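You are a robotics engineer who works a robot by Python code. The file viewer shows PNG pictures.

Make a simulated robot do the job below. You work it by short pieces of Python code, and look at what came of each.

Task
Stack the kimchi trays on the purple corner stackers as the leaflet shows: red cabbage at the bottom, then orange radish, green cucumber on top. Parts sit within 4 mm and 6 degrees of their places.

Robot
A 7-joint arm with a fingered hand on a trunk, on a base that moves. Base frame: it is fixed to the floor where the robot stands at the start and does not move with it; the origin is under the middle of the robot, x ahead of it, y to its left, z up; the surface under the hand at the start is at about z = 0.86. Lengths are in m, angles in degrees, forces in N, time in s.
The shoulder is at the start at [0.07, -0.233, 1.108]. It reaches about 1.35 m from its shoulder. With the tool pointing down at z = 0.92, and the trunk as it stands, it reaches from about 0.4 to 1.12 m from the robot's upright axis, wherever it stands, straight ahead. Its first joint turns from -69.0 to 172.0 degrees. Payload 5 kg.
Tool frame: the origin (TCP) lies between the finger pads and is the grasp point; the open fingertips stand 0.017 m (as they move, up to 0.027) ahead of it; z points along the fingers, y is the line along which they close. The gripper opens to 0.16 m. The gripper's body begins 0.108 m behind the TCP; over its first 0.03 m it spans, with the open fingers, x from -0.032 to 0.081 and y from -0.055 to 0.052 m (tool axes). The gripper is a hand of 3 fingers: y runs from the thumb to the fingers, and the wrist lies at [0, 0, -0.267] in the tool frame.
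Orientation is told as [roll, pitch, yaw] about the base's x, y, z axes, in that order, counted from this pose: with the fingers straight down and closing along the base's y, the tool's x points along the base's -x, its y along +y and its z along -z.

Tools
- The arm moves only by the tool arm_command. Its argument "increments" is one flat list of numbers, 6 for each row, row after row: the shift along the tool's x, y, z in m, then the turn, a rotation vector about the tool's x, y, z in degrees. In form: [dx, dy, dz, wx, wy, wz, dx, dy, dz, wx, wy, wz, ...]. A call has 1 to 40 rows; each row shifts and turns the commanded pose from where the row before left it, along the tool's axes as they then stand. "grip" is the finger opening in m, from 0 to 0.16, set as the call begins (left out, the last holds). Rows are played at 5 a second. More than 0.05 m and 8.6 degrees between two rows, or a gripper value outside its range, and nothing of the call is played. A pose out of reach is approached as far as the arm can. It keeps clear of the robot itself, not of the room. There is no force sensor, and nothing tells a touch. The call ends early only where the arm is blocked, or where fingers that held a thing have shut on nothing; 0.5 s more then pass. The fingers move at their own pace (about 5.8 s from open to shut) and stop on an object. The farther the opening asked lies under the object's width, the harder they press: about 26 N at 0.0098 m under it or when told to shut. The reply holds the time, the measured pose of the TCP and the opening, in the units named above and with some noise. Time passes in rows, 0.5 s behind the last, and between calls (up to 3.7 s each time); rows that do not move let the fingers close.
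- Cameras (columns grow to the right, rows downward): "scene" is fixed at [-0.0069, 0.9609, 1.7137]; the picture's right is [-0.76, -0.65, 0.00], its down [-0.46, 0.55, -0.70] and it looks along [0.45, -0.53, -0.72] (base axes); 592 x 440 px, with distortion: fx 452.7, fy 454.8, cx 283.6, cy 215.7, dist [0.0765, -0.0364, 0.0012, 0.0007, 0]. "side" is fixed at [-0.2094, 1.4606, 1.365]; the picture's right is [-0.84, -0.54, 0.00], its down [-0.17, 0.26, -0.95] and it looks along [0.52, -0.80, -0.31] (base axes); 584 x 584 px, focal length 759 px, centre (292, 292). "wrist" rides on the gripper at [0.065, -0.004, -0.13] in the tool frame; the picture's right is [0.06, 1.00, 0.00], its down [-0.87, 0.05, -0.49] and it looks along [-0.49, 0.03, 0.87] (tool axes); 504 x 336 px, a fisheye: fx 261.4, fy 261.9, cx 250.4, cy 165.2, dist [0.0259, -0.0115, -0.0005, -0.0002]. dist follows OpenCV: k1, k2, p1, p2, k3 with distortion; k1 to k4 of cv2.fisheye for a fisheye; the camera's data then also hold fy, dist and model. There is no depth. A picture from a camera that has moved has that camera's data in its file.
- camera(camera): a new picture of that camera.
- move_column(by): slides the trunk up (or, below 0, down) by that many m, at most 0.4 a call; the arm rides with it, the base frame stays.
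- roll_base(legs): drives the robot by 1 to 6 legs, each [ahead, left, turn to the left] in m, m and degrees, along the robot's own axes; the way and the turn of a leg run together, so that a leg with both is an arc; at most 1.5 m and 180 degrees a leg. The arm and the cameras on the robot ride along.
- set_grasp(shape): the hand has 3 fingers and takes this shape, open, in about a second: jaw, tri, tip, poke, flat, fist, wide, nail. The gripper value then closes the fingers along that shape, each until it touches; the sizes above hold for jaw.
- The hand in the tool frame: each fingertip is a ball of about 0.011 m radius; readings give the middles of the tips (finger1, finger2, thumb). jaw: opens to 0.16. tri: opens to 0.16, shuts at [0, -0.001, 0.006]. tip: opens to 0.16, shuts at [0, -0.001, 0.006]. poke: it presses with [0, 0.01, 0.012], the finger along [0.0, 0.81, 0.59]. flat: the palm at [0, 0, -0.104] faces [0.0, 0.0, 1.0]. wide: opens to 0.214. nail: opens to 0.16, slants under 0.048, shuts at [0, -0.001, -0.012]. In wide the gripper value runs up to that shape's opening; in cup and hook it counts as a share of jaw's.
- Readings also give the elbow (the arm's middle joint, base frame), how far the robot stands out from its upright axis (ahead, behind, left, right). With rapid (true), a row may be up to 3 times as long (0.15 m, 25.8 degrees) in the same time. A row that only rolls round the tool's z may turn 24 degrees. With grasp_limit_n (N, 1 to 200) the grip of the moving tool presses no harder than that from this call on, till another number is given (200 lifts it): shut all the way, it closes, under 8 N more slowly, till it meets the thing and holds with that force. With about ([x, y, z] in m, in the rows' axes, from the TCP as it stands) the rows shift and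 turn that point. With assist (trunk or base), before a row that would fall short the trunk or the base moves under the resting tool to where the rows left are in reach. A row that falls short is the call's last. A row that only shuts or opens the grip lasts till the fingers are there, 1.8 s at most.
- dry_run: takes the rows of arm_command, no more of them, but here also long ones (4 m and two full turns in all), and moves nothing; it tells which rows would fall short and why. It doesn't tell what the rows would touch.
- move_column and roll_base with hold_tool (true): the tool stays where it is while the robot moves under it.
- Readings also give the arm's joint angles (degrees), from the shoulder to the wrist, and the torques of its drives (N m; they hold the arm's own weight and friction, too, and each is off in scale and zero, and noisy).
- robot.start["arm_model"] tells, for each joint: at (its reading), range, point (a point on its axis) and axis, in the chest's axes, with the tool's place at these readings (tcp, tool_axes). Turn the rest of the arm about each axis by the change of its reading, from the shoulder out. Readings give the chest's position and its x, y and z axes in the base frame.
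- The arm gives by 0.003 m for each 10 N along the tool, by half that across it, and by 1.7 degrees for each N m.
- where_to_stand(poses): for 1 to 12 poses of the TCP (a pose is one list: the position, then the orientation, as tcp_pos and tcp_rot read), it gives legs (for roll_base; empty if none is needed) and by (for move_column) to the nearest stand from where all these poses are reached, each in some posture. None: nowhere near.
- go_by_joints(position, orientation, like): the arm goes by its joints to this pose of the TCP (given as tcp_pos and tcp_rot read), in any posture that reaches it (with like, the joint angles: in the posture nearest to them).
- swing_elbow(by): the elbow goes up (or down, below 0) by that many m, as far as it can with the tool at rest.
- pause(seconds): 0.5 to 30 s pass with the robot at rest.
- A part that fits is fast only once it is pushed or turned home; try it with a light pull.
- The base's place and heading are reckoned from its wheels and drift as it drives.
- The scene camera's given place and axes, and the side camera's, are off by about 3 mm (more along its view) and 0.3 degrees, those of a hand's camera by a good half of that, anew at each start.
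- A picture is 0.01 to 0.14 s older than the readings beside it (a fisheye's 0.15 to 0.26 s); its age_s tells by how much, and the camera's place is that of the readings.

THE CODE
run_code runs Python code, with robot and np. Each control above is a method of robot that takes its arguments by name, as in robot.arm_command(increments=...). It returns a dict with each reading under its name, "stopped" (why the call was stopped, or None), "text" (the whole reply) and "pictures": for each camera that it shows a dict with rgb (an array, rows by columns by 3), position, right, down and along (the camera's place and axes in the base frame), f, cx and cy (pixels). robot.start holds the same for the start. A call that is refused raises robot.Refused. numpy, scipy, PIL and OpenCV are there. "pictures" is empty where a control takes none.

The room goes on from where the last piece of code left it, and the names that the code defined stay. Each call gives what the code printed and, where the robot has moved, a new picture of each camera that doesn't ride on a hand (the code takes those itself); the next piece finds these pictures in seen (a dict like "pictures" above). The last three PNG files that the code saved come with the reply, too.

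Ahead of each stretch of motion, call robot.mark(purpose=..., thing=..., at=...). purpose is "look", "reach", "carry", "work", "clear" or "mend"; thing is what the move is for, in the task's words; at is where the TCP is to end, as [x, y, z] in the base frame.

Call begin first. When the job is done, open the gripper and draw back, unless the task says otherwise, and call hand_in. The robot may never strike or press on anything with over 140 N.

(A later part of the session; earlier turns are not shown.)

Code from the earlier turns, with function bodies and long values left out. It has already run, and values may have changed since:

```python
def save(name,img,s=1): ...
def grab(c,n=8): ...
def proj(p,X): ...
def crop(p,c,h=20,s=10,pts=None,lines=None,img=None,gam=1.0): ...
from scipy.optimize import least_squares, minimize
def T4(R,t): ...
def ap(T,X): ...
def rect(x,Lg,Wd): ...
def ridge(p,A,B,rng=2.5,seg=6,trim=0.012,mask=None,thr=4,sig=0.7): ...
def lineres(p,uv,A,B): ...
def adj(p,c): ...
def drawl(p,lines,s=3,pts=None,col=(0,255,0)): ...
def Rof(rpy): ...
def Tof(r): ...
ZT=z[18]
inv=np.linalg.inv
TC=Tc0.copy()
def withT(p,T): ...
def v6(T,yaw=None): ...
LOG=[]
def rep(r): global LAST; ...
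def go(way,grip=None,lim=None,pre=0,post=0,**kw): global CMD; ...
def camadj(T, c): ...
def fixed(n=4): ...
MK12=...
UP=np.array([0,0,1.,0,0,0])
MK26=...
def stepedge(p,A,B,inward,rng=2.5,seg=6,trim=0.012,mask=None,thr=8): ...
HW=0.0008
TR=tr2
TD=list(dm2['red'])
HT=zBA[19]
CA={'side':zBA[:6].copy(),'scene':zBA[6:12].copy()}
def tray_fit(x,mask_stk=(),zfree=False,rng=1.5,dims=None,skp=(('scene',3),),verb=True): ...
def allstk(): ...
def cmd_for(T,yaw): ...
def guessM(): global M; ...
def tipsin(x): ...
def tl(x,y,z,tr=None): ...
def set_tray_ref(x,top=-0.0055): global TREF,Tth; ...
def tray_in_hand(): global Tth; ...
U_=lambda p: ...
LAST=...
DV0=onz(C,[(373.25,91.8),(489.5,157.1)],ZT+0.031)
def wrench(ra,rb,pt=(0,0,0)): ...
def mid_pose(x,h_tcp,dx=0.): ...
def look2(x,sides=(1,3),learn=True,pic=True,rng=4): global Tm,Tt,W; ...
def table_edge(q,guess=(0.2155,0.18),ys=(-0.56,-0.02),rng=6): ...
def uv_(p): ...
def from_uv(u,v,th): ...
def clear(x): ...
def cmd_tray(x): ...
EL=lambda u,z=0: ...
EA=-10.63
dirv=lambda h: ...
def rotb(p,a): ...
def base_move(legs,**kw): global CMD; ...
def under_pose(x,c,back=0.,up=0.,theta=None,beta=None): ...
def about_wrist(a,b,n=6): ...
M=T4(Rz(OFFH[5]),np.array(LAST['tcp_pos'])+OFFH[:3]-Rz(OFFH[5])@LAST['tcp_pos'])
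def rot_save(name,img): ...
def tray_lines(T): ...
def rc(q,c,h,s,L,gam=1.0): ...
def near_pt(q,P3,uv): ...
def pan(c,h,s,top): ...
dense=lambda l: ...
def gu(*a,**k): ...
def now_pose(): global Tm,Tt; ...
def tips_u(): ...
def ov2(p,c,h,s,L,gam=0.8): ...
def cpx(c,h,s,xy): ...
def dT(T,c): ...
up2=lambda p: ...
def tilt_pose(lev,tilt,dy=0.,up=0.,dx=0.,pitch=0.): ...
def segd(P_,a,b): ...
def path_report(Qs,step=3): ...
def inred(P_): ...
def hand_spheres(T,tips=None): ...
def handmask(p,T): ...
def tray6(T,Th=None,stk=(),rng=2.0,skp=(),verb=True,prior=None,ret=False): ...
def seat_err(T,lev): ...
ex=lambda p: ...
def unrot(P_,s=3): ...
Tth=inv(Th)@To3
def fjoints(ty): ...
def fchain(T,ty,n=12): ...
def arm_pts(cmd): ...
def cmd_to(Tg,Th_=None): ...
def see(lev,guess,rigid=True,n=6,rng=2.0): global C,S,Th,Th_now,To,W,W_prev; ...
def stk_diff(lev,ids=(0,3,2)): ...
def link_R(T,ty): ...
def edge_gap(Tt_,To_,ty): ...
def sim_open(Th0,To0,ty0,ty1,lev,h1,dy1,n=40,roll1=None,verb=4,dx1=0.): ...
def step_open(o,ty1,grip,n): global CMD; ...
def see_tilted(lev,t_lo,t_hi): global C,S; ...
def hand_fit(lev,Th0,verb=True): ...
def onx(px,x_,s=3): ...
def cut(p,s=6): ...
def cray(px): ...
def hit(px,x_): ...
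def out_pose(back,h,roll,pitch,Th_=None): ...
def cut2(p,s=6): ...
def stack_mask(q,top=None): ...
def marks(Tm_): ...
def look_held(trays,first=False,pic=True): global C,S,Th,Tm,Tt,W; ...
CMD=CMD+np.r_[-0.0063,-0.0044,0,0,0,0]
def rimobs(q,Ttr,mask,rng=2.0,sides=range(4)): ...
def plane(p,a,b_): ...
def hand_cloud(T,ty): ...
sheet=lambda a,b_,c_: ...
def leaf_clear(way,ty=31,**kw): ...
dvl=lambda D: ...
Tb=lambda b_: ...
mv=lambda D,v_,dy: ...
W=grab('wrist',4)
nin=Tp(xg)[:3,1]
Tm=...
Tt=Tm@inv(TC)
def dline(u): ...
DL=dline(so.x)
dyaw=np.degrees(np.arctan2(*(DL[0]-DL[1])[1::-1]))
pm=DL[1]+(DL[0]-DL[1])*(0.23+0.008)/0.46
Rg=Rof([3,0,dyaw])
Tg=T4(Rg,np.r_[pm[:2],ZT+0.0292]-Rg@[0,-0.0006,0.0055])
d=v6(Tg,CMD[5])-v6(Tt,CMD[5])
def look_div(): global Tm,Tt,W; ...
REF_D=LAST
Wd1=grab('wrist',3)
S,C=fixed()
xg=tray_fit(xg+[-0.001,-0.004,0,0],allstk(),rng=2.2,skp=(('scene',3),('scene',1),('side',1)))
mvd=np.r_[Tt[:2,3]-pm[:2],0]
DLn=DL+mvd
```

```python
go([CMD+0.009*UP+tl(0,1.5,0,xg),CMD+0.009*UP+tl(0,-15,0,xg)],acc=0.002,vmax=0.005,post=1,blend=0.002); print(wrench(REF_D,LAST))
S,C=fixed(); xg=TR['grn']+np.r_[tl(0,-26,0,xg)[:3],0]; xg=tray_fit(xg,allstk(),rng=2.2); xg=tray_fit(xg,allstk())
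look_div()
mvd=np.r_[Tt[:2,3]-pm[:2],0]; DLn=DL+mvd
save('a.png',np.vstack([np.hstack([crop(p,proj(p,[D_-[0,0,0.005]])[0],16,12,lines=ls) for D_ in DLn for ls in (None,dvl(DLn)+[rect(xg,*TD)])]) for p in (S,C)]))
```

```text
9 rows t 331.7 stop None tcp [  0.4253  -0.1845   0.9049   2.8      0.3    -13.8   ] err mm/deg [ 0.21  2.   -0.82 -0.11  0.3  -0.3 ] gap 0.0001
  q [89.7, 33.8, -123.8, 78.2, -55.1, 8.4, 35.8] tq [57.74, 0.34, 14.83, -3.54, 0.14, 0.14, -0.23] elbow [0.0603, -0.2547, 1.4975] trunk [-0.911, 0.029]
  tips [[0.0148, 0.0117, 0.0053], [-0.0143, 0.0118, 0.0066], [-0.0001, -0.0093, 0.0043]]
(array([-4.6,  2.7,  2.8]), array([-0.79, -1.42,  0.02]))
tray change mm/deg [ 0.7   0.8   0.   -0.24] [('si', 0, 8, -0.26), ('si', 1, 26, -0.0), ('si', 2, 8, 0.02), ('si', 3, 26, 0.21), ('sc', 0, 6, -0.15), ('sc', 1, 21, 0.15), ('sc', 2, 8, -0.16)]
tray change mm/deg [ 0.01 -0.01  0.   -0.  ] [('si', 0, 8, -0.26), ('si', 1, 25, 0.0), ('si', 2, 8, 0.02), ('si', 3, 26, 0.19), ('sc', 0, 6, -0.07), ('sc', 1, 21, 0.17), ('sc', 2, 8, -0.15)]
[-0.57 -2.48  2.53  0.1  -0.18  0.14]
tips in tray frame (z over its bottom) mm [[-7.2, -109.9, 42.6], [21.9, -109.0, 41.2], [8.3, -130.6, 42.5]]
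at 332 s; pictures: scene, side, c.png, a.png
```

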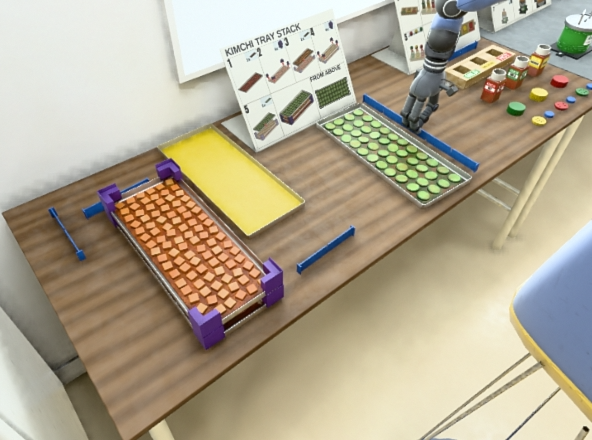

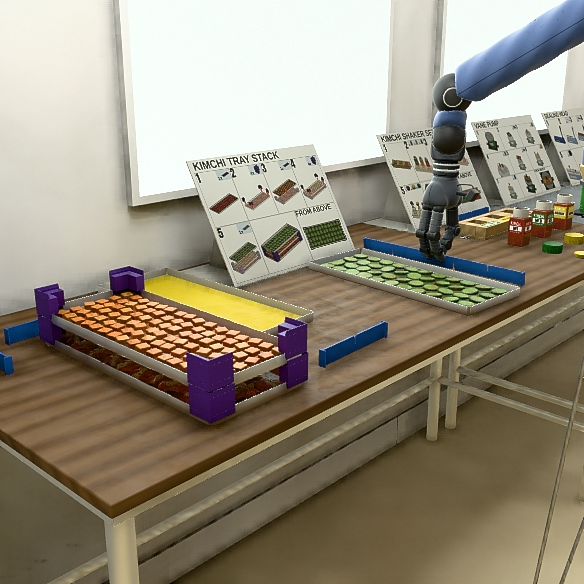

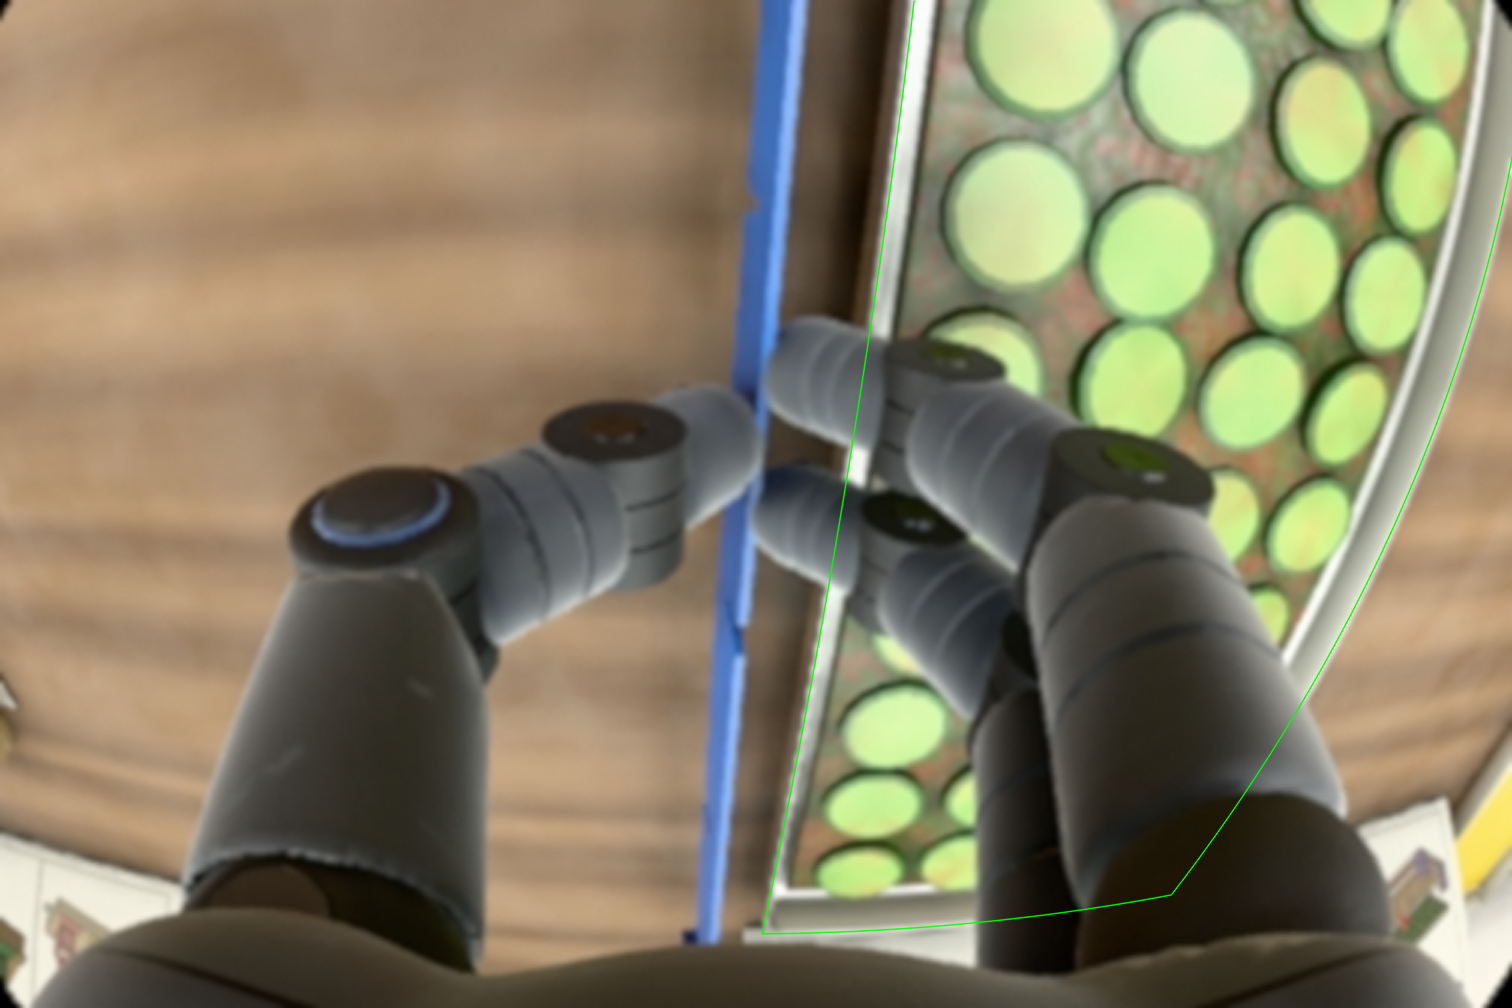

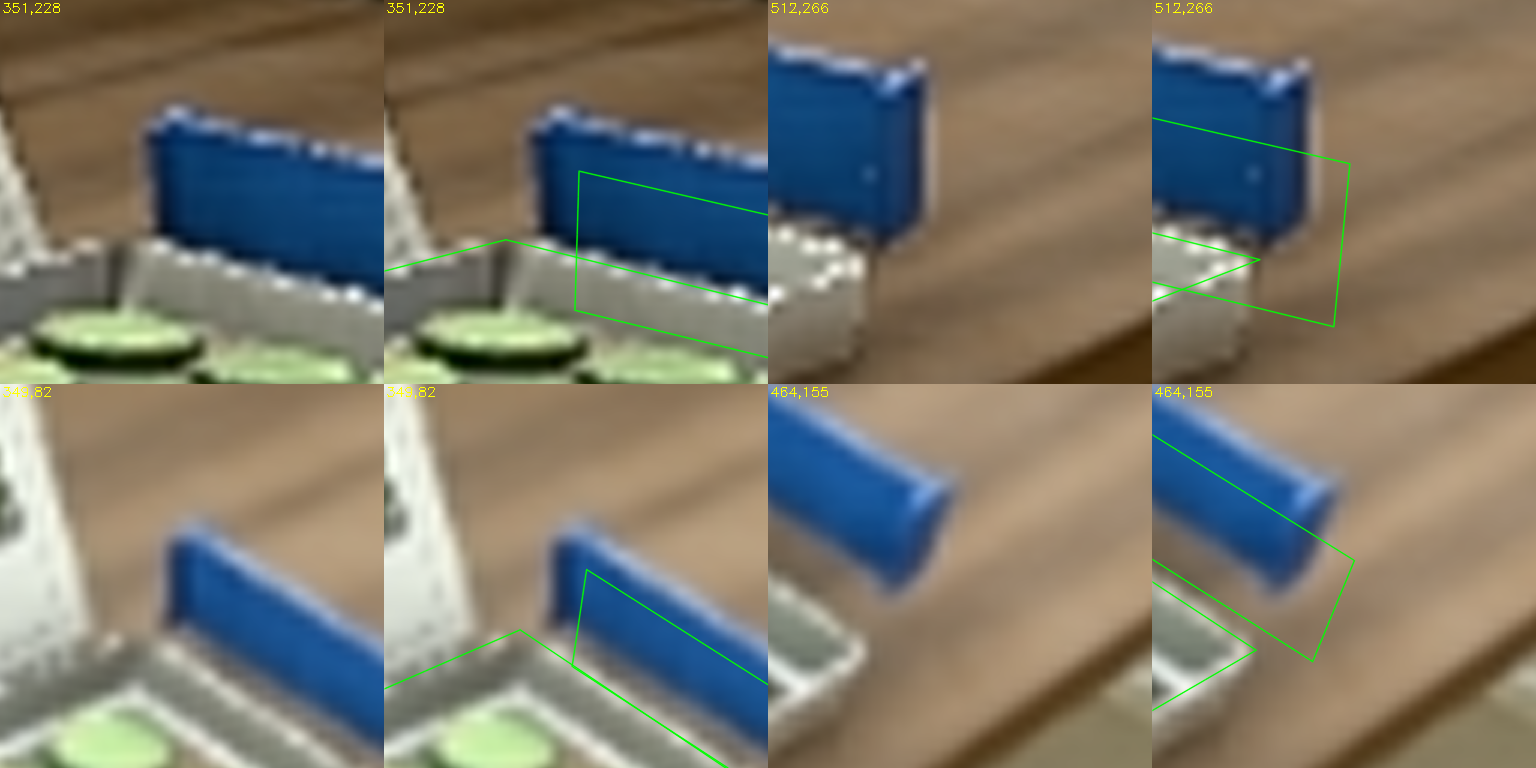

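```python
TR['grn']=xg
robot.mark(purpose='mend',thing='long blue divider',at=[0.423,-0.246,0.892])
d=np.r_[np.array([0.440,-0.251])-Tt[:2,3],0,3,0,2.4]; REF_D=LAST
go([CMD+d-0.004*UP,CMD+d-0.0135*UP],acc=0.003,vmax=0.012,post=1,blend=0.008); print(wrench(REF_D,LAST))
S,C=fixed(); W=grab('wrist',3)
P0_={k:adj(robot.start['pictures'][k],CA[k]) for k in ('side','scene')}
save('a.png',np.vstack([np.hstack([crop(p,proj(p,[[*D_[:2],ZT+0.015]])[0],16,12,lines=dvl(DV0)) for D_ in DV0 for p in ps_]) for ps_ in ((P0_['side'],S),(P0_['scene'],C))])); save('c.png',W['rgb'],2)
```

```text
11 rows t 333.9 stop None tcp [  0.4231  -0.2452   0.8932   6.2      0.3    -11.3   ] err mm/deg [ 0.6   1.56  0.98  0.29  0.3  -0.2 ] gap 0.0
  q [88.2, 35.4, -124.2, 70.7, -53.2, 14.8, 26.1] tq [55.6, 0.71, 14.08, -3.08, 0.09, 0.22, -0.22] elbow [0.0477, -0.2609, 1.4854] trunk [-0.911, 0.029]
  tips [[0.0148, 0.0117, 0.0053], [-0.015, 0.0109, 0.0071], [-0.0001, -0.0093, 0.0043]]
(array([ 1.1, -0.3,  1.9]), array([-0.06,  0.34,  0.04]))
at 334 s; pictures: scene, side, a.png, c.png
```

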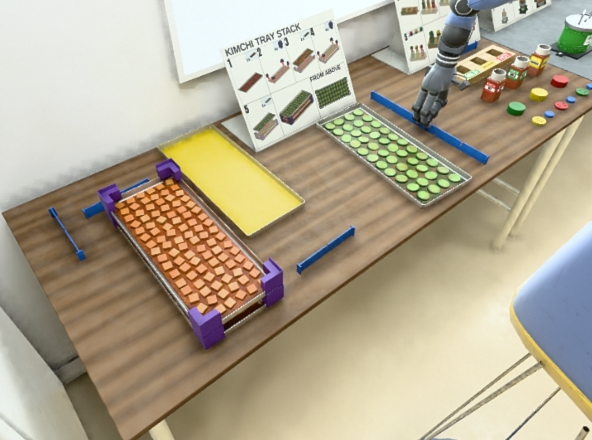

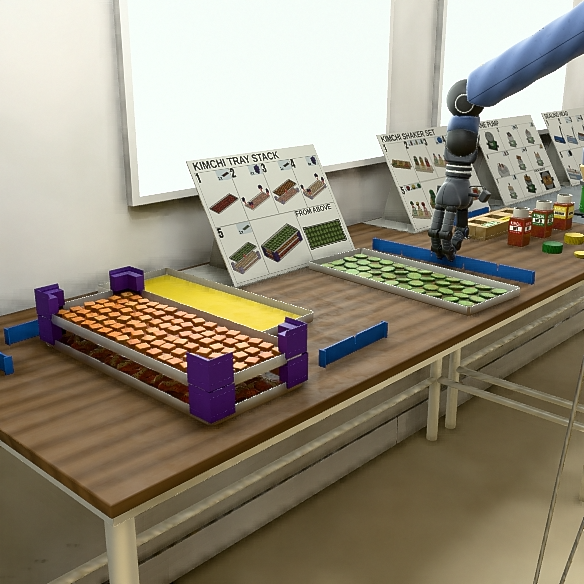

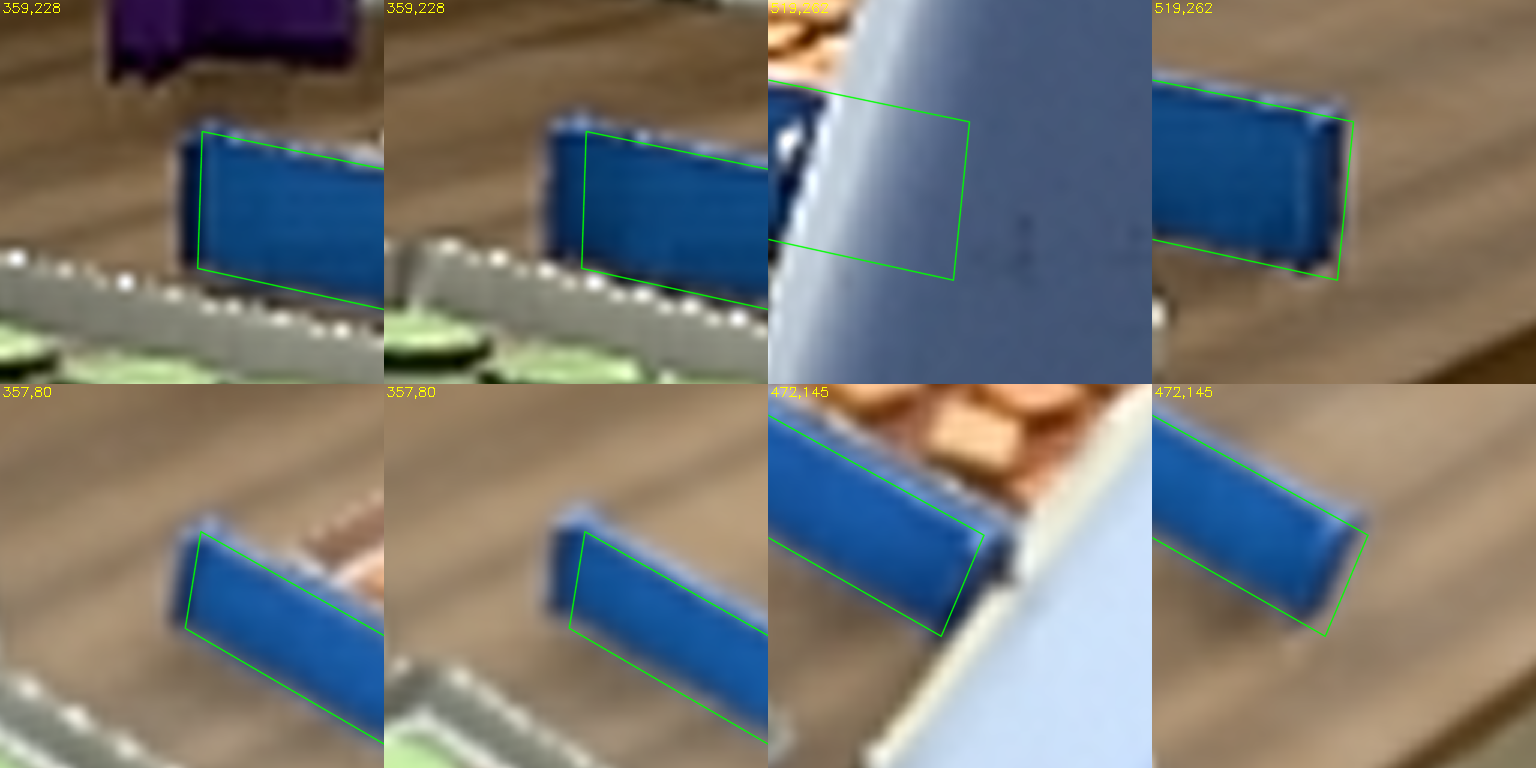

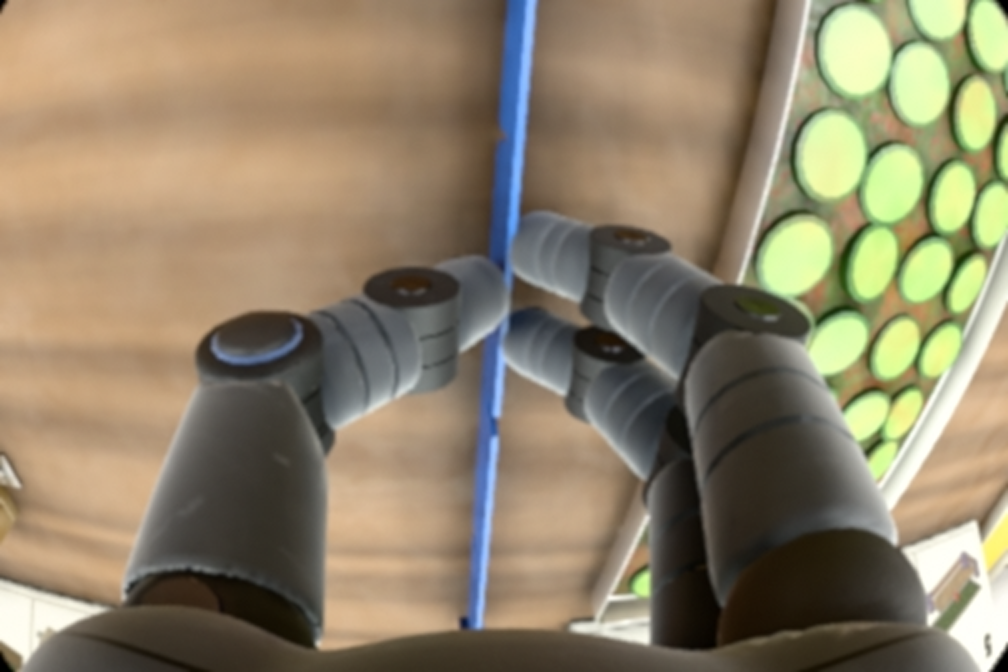

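```python
robot.mark(purpose='clear',thing='long blue divider',at=(CMD[:3]+[0,0,0.04]).tolist())
go([CMD-0.001*UP],grip=0.022,acc=0.002,post=2)
xgf=xg+[0,0,0,-180]
tg=cmd_for(mid_pose(xgf,11),-14); robot.mark(purpose='reach',thing='green cucumber tray',at=tg[:3].tolist())
go([CMD+0.035*UP,tg+0.062*UP],grip=0.16)
r=robot.set_grasp(shape='wide'); rep(r)
X,v_=look2(xgf,sides=(1,2,3))
S,C=fixed(); xg2=tray_fit(xg,allstk())
```

```text
4 rows t 335.9 stop None tcp [  0.4226  -0.2449   0.8906   6.2      0.4    -11.3   ] err mm/deg [ 0.1   1.86 -0.62  0.29  0.4  -0.2 ] gap 0.0209
  q [88.0, 35.3, -124.2, 70.5, -53.1, 14.8, 26.0] tq [57.12, 0.34, 13.92, -3.71, -0.16, 0.22, -0.34] elbow [0.0461, -0.2659, 1.4827] trunk [-0.911, 0.029]
  tips [[0.0152, 0.021, 0.0073], [-0.015, 0.0221, 0.0077], [0.0009, -0.0226, 0.0052]]
9 rows t 338.2 stop None tcp [  0.4478  -0.0685   0.9307   0.2      0.     -15.2   ] err mm/deg [ 0.72  1.44  0.11  0.2   0.   -0.25] gap 0.1593
  q [90.9, 27.9, -121.1, 85.1, -59.3, 3.2, 48.6] tq [57.03, -0.71, 17.79, -2.4, -0.24, 0.23, -0.28] elbow [0.1062, -0.2205, 1.512] trunk [-0.911, 0.029]
  tips [[0.0143, 0.0902, 0.0062], [-0.0152, 0.09, 0.0064], [0.0, -0.0926, 0.0047]]
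t 339.1 stop None tcp [  0.4479  -0.0686   0.9308   0.4     -0.2    -15.1   ] err mm/deg [ 0.82  1.34  0.21  0.4  -0.2  -0.15] gap 0.213
  q [90.9, 27.9, -121.0, 85.1, -59.3, 3.3, 48.5] tq [56.49, 0.27, 15.67, -2.92, -0.13, 0.02, -0.27] elbow [0.1062, -0.2205, 1.512] trunk [-0.911, 0.029]
  tips [[0.0144, 0.1186, -0.0105], [-0.0147, 0.1181, -0.011], [-0.0005, -0.1185, -0.0156]]
rims [(1, 49), (2, 21), (3, 47)] [-0.49  0.01  1.16  0.36  0.21 -0.06]
map - tcp reading [17.86 -3.93 -9.03  0.3   0.3   0.75]
tips in tray frame (z over its bottom) mm [[13.4, -117.2, 85.1], [-15.7, -116.7, 85.5], [-1.6, 119.9, 87.2]]
tool in tray [-1.05  1.24 73.09  0.7   0.1   0.02]
tray change mm/deg [-0.1  -0.12  0.   -0.07] [('si', 0, 8, -0.25), ('si', 1, 25, 0.1), ('si', 2, 8, 0.0), ('si', 3, 26, 0.19), ('sc', 0, 6, -0.1), ('sc', 1, 18, 0.1), ('sc', 2, 8, -0.09)]
at 339 s; pictures: scene, side, c.png
```

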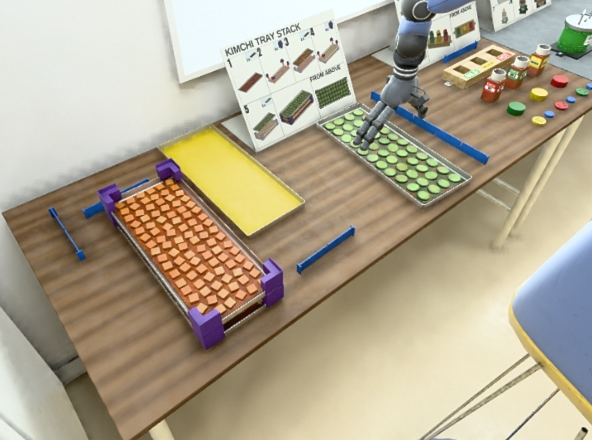

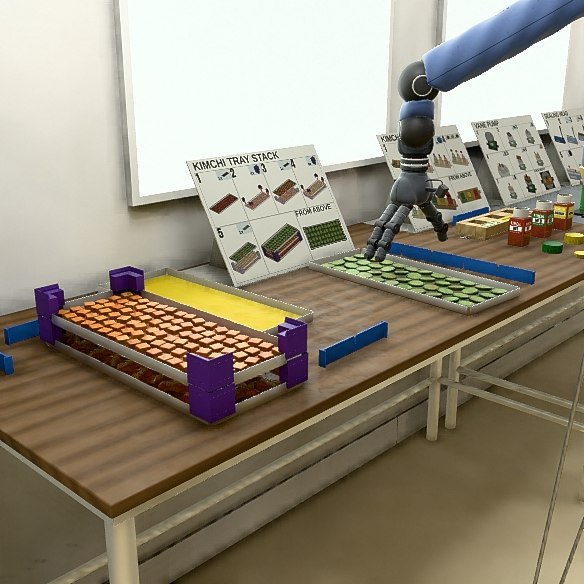

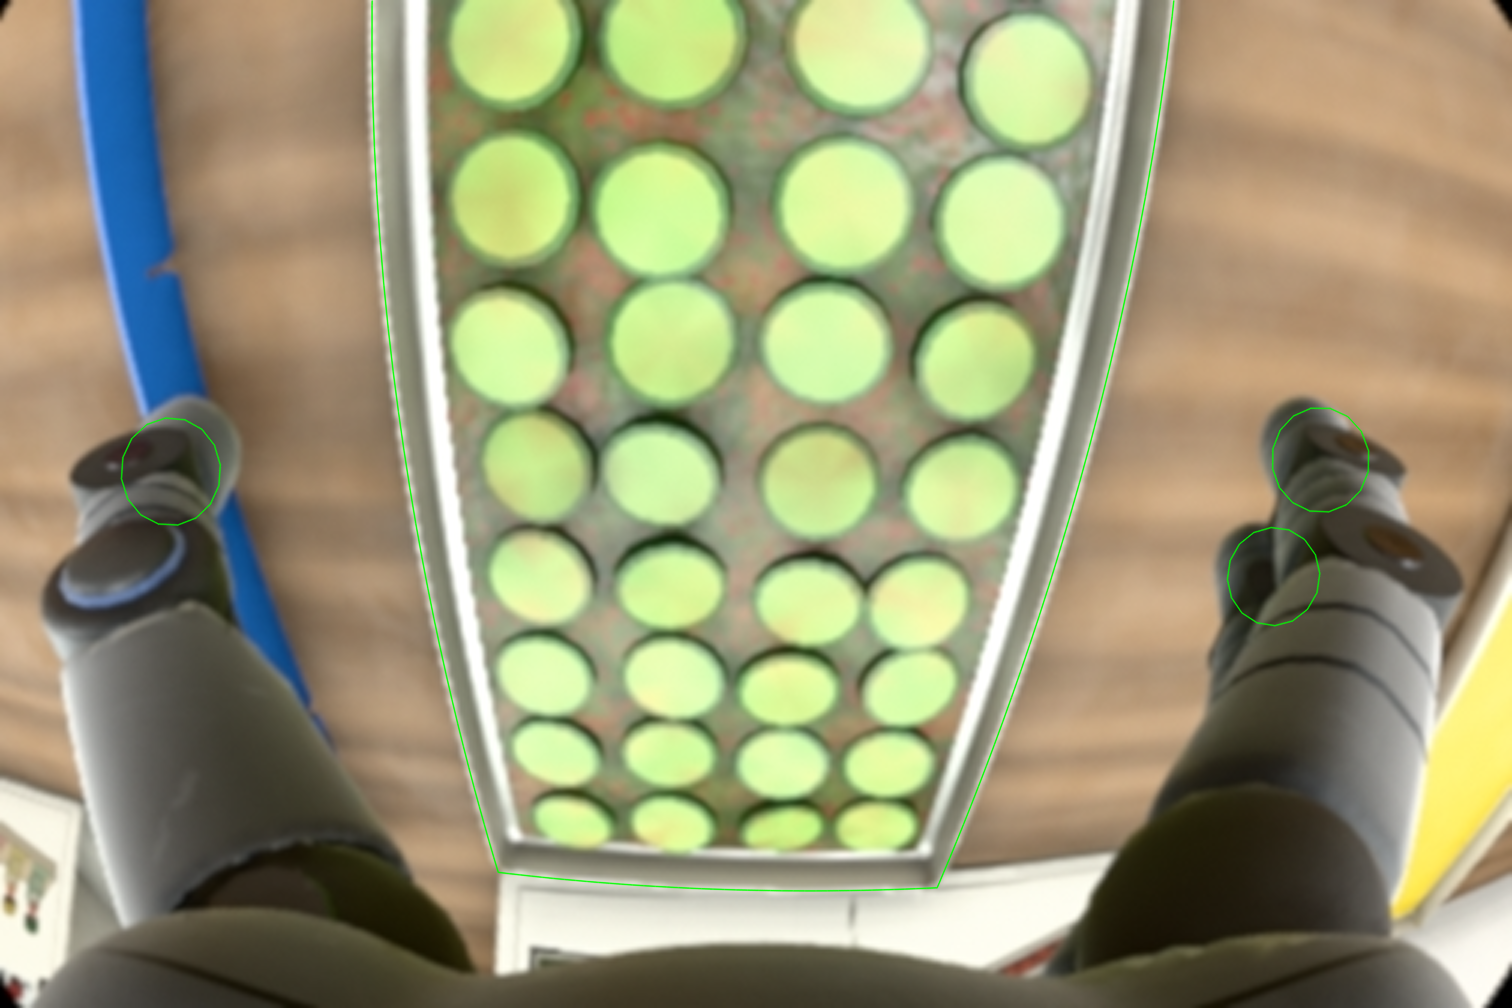

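```python
for cm,rr in LOG:
    if 155<rr['clock']<168: print(rr['clock'],np.round(cm,4).tolist(),rr['tcp_pos'],rr['finger_gap'],rr['fingertips'],rr['joint torques'])
d=v6(mid_pose(xgf,12),CMD[5])-v6(Tt,CMD[5]); d[3:5]=0
go([CMD+d],grip=0.203,acc=0.006,post=1); REF_E=LAST
X,v_=look2(xgf,sides=(1,2,3))
```

```text
155.9 [0.3152, -0.2444, 0.87, 0.0, 0.0, 164.8599] [0.3143, -0.244, 0.8717] 0.1968 [[0.0151, 0.1094, -0.0062], [-0.0148, 0.1084, -0.0049], [0.0004, -0.1104, -0.0077]] [0.41, 3.73, 14.41, 3.99, -0.01, 0.05, -0.35]
157.4 [0.3152, -0.2444, 0.87, 0.0, 0.0, 164.8599] [0.3135, -0.2442, 0.8737] 0.1883 [[0.0154, 0.1039, -0.0017], [-0.0153, 0.1032, -0.0018], [-0.0009, -0.105, -0.003]] [0.18, 3.34, 13.36, 3.83, -0.12, 0.18, -0.17]
160.9 [0.1993, -0.2349, 0.874, 0.0, 0.0, 126.2586] [0.1968, -0.2366, 0.8782] 0.1849 [[0.0144, 0.1021, -0.0015], [-0.015, 0.1017, -0.0013], [0.0002, -0.1044, -0.0027]] [-9.84, 4.18, 13.65, 6.41, -0.18, -0.07, 0.15]
162.8 [0.182, -0.2268, 0.871, 0.0, 0.0, 120.1626] [0.1811, -0.2286, 0.8778] 0.185 [[0.0144, 0.1021, -0.0015], [-0.015, 0.1017, -0.0013], [0.0007, -0.1049, -0.0021]] [-11.07, 3.0, 10.8, 5.69, -0.5, 0.69, 0.08]
163.4 [0.182, -0.2268, 0.874, 0.0, 0.0, 120.1626] [0.1808, -0.2285, 0.8781] 0.1849 [[0.0144, 0.1021, -0.0015], [-0.015, 0.1017, -0.0013], [-0.0001, -0.1035, -0.0023]] [-10.81, 4.14, 14.08, 6.85, -0.21, 0.21, -0.01]
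165.8 [0.182, -0.2268, 0.877, 0.0, 0.0, 120.1626] [0.181, -0.2267, 0.8795] 0.2012 [[0.0154, 0.1112, -0.007], [-0.0142, 0.1098, -0.007], [-0.0001, -0.112, -0.0091]] [-10.38, 4.62, 12.09, 5.05, -0.33, 0.15, -0.23]
167.1 [0.182, -0.2268, 0.937, 0.0, 0.0, 120.1626] [0.1806, -0.2262, 0.9376] 0.2012 [[0.0154, 0.1112, -0.007], [-0.0142, 0.1098, -0.007], [-0.0001, -0.112, -0.0091]] [-10.41, 3.43, 12.47, 6.63, -0.15, 0.21, -0.26]
8 rows t 340.8 stop None tcp [  0.4474  -0.0675   0.8699   0.3      0.2    -15.1   ] err mm/deg [ 1.03  0.97  0.4   0.3   0.2  -0.13] gap 0.2017
  q [86.7, 26.1, -122.4, 81.0, -55.9, 2.0, 47.0] tq [56.03, 1.32, 15.47, -1.78, -0.12, -0.15, -0.22] elbow [0.121, -0.2069, 1.4714] trunk [-0.911, 0.029]
  tips [[0.015, 0.112, -0.0076], [-0.0145, 0.1123, -0.0077], [0.0002, -0.1133, -0.0092]]
rims [(1, 39), (2, 0), (3, 33)] [ 0.01  0.59  0.26  0.01  0.02 -0.04]
map - tcp reading [ 18.01  -3.3  -10.21   0.     0.02   0.74]
tips in tray frame (z over its bottom) mm [[14.7, -112.3, 19.3], [-14.8, -112.6, 19.2], [-0.1, 113.0, 19.6]]
tool in tray [-0.28 -0.34 11.01  0.3   0.22  0.02]
at 341 s; pictures: scene, side, c.png
```

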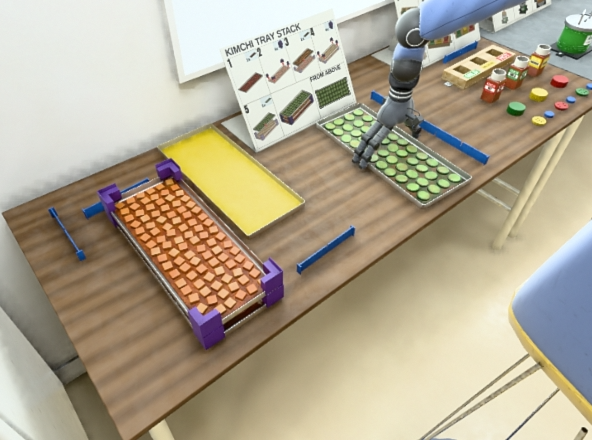

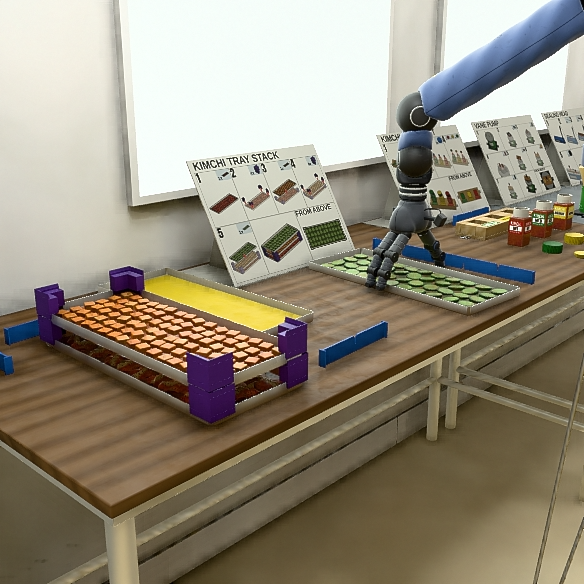

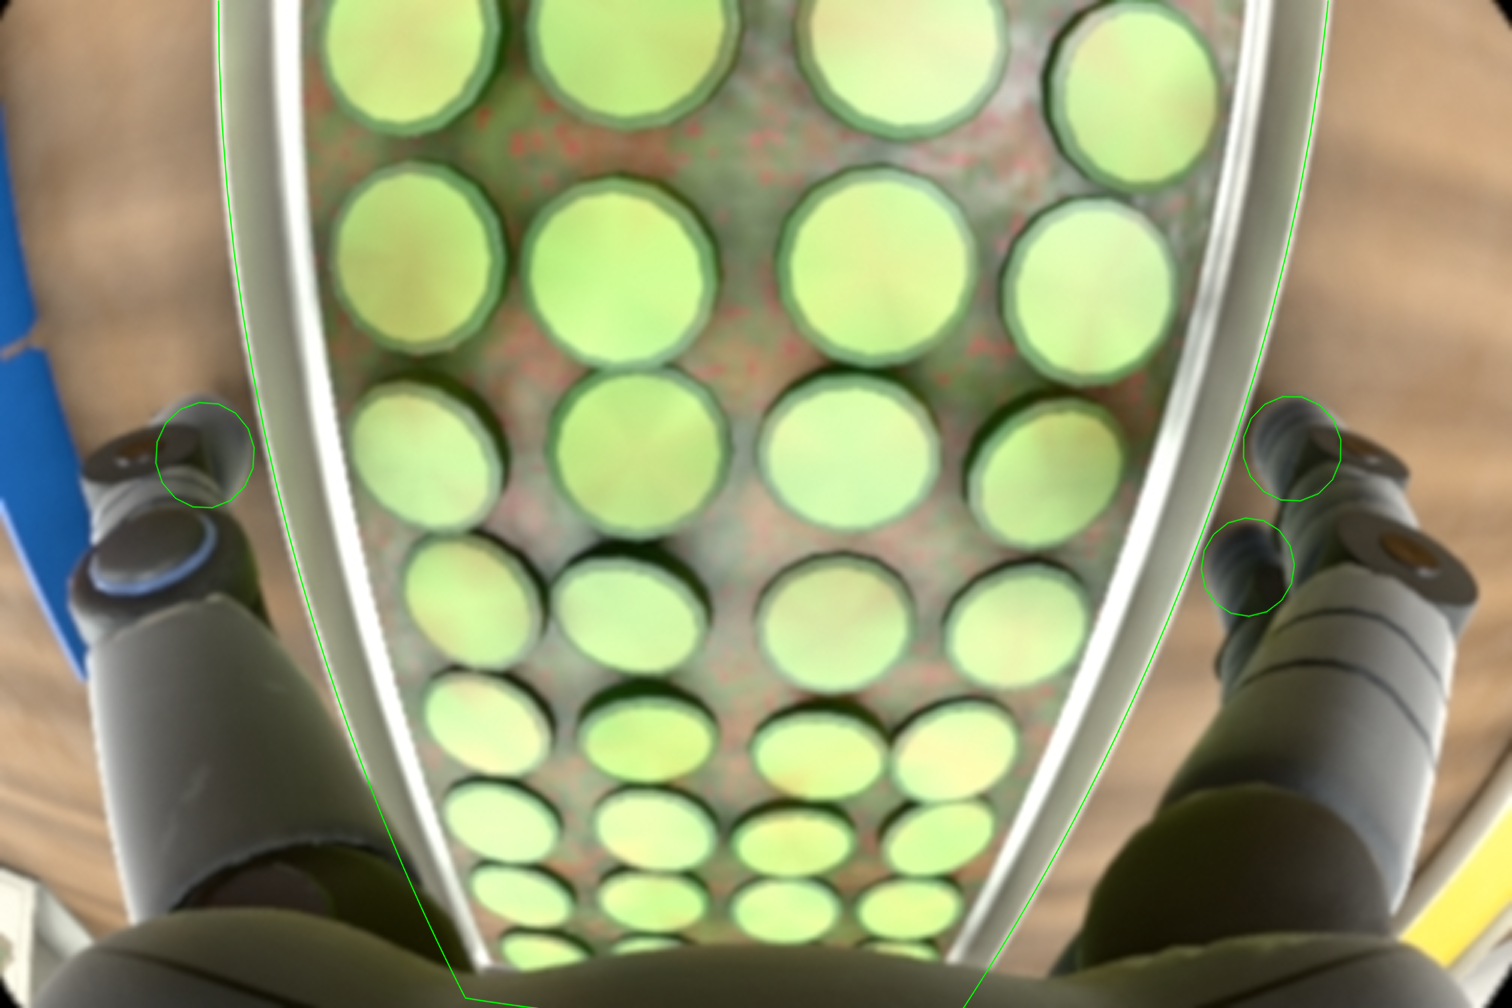

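```python
go([CMD-0.0015*UP],grip=0.16,lim=200,acc=0.002,post=3)
X,v_=look2(xgf,sides=(1,3),learn=False,pic=False); set_tray_ref(xgf,top=-0.008); Wg0=W
robot.mark(purpose='work',thing='green cucumber tray',at=[0.226,0.089,0.872])
FL_=np.array([0,0,0,-180.])
xs_=[from_uv(0.22,0.045,-7)+FL_,from_uv(0.14,0.09,-24)+FL_,from_uv(0.05,0.125,-45)+FL_]
way=[cmd_tray(x_)+0.003*UP for x_ in xs_]
r=go(way,acc=0.004,vmax=0.02,wmax=3.2,post=1); print(wrench(REF_E,r))
guessM(); Tt=M@Tof(LAST); W=grab('wrist',4); tray_in_hand(); To=Tt@Tth
xq=np.r_[To[:2,3],ZT+HT,np.degrees(np.arctan2(-To[1,0],-To[0,0]))]
S,C=fixed(); xg=tray_fit(xq,[],rng=2.0); print(uv_(xg),xg[3]-EA)
save('a.png',drawl(C,[rect(xg,*TD)],4)[400:1200,1200:2368]); save('b.png',drawl(S,[rect(xg,*TD)],4)[800:1500,1300:2336]); save('c.png',W['rgb'],2)
```

```text
5 rows t 342.6 stop None tcp [  0.4471  -0.0675   0.8694   0.2      0.1    -15.1   ] err mm/deg [ 0.73  0.97  1.4   0.2   0.1  -0.13] gap 0.1895
  q [86.7, 26.2, -122.4, 81.0, -55.9, 1.9, 47.0] tq [54.3, 0.56, 14.28, -1.79, 0.34, 0.02, -0.23] elbow [0.121, -0.2069, 1.4714] trunk [-0.911, 0.029]
  tips [[0.0153, 0.1056, -0.0033], [-0.0146, 0.1049, -0.0033], [0.0001, -0.1053, -0.0027]]
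rims [(1, 40), (3, 28)] [ 0.    0.07  0.16  0.    0.   -0.01]
tips in tray frame (z over its bottom) mm [[15.4, -105.5, 14.2], [-14.5, -104.8, 14.1], [0.1, 105.4, 12.8]]
tool in tray [ 0.03  0.08 10.47  0.2   0.1   0.04]
115 points
20 rows t 346.7 stop None tcp [  0.2629   0.0782   0.8703   0.2      0.3    -56.    ] err mm/deg [-0.37  1.3  -0.7   0.2   0.3   0.22] gap 0.188
  q [80.8, 32.7, -116.3, 110.7, -62.7, -18.1, 107.0] tq [48.9, 1.11, 16.37, 7.0, -0.37, 0.69, -0.14] elbow [0.0647, -0.2436, 1.4266] trunk [-0.911, 0.029]
  tips [[0.0153, 0.1056, -0.0033], [-0.0146, 0.1049, -0.0033], [0.0001, -0.1053, -0.0027]]
(array([15.8, -7.3, -8.3]), array([1.22, 3.67, 0.1 ]))
tray slip in hand mm/deg [-0.16 -0.3  -0.8  -0.11  0.28  0.07] med px 0.19
tray change mm/deg [-0.72 -1.15  0.    0.13] [('si', 0, 10, -0.0), ('si', 1, 16, 0.0), ('si', 2, 14, 0.19), ('si', 3, 11, 0.09), ('sc', 0, 6, 0.24), ('sc', 1, 11, 0.25), ('sc', 2, 12, -0.0)]
[0.0498 0.1231] -44.55350512335715
at 347 s; pictures: scene, side, a.png, b.png, c.png
```

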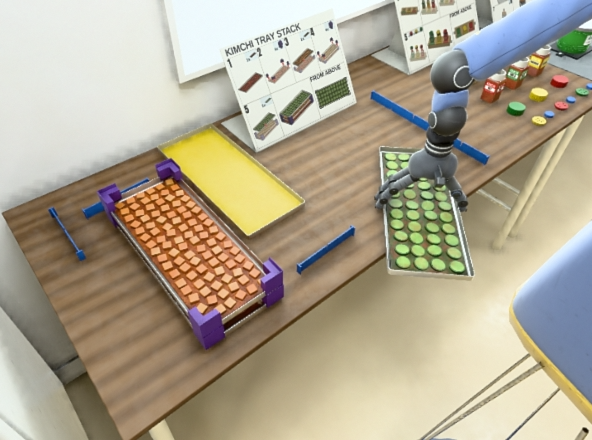

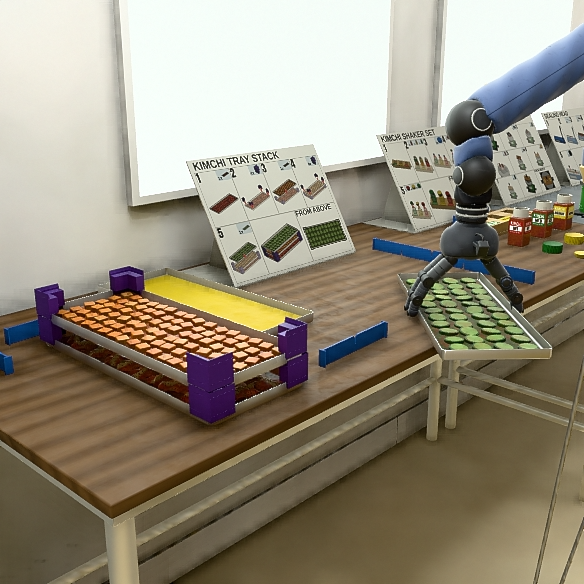

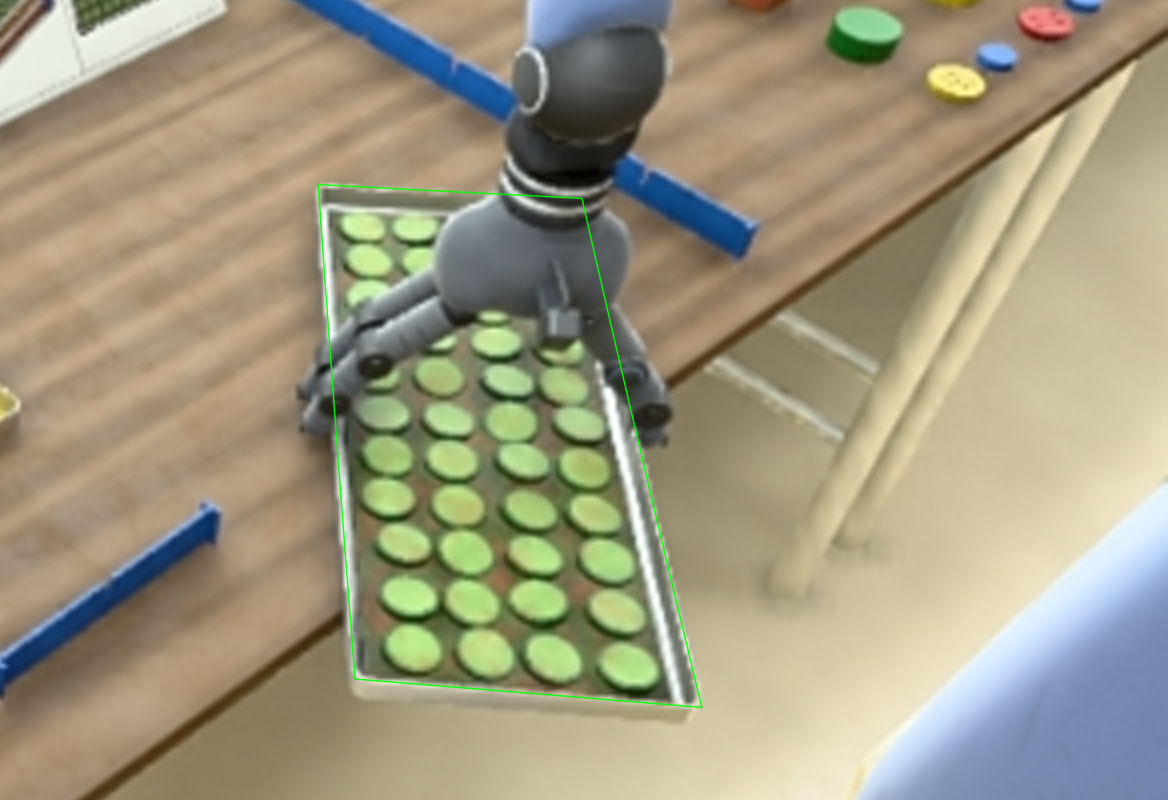

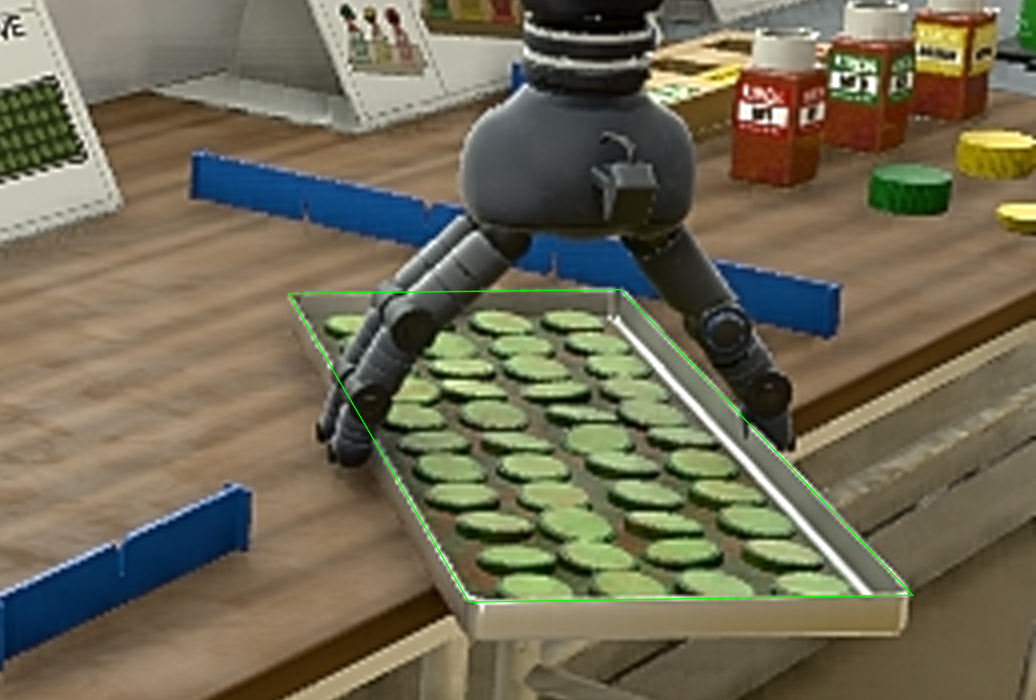

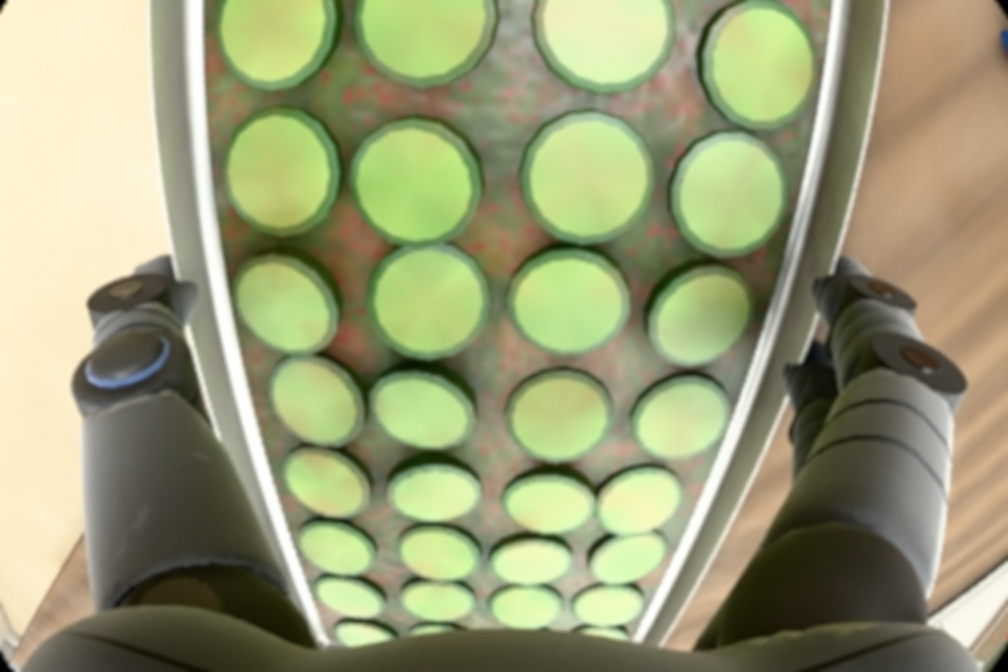

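```python
ims=[]
for v_ in (0.33,-0.06):
    pe=np.r_[from_uv(0,v_,0)[:2],ZT]; ln=[np.array([np.r_[from_uv(0,v_+s,0)[:2],ZT] for s in (-0.02,0.02)])]
    ims.append(np.hstack([crop(p,proj(p,[pe])[0],16,14,lines=ln) for p in (S,C)]))
save('a.png',np.hstack(ims))
for cm,rr in LOG:
    if 167<rr['clock']<196: print(rr['clock'],np.round(cm,4).tolist(),np.round(rr['joint angles']).astype(int).tolist(),rr['shape'],rr['finger_gap'],rr['elbow'])
```

```text
167.1 [0.182, -0.2268, 0.937, 0.0, 0.0, 120.1626] [85, 122, -124, 131, -58, -22, -105] wide 0.2012 [-0.1419, -0.3923, 1.5202]
169.3 [-0.3202, -0.2586, 0.937, 0.0, 0.0, 75.1626] [85, 122, -124, 131, -58, -22, -106] wide 0.2012 [-0.6654, -0.151, 1.521]
170.2 [-0.3202, -0.2586, 0.937, 0.0, 0.0, 75.1626] [85, 122, -124, 131, -58, -22, -105] flat 0.0 [-0.664, -0.1509, 1.5208]
183.3 [-0.0086, -0.2182, 0.9428, -100.0, 0.0, 88.9192] [-31, 67, -48, 103, 65, 40, -125] jaw 0.06 [-0.5306, -0.2511, 1.2984]
186.0 [0.117, -0.2382, 0.8721, -97.8567, -0.0351, 88.2237] [-17, 58, -50, 96, 51, 35, -129] jaw 0.0515 [-0.4727, -0.2348, 1.2044]
187.7 [0.1315, -0.2399, 0.8721, -97.8567, -0.0351, 88.2237] [-16, 58, -50, 96, 50, 34, -129] jaw 0.0393 [-0.4691, -0.234, 1.2037]
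188.8 [0.126, -0.2397, 0.8721, -97.8567, -0.0351, 88.2237] [-16, 58, -50, 96, 50, 34, -129] jaw 0.0385 [-0.4739, -0.2357, 1.2039]
190.3 [0.1269, -0.2241, 0.8701, -97.8567, -0.0351, 88.2237] [-16, 58, -51, 97, 50, 34, -131] jaw 0.04 [-0.4704, -0.2288, 1.2001]
193.4 [0.1269, -0.2241, 0.8701, -97.8567, -0.0351, 88.2237] [-16, 57, -51, 97, 50, 34, -131] jaw 0.0138 [-0.4703, -0.2316, 1.1965]
194.9 [0.1249, -0.2238, 0.8881, -97.8567, -0.0351, 88.2237] [-17, 59, -50, 99, 50, 33, -131] jaw 0.0146 [-0.4761, -0.2385, 1.2148]
at 347 s; pictures: a.png
```

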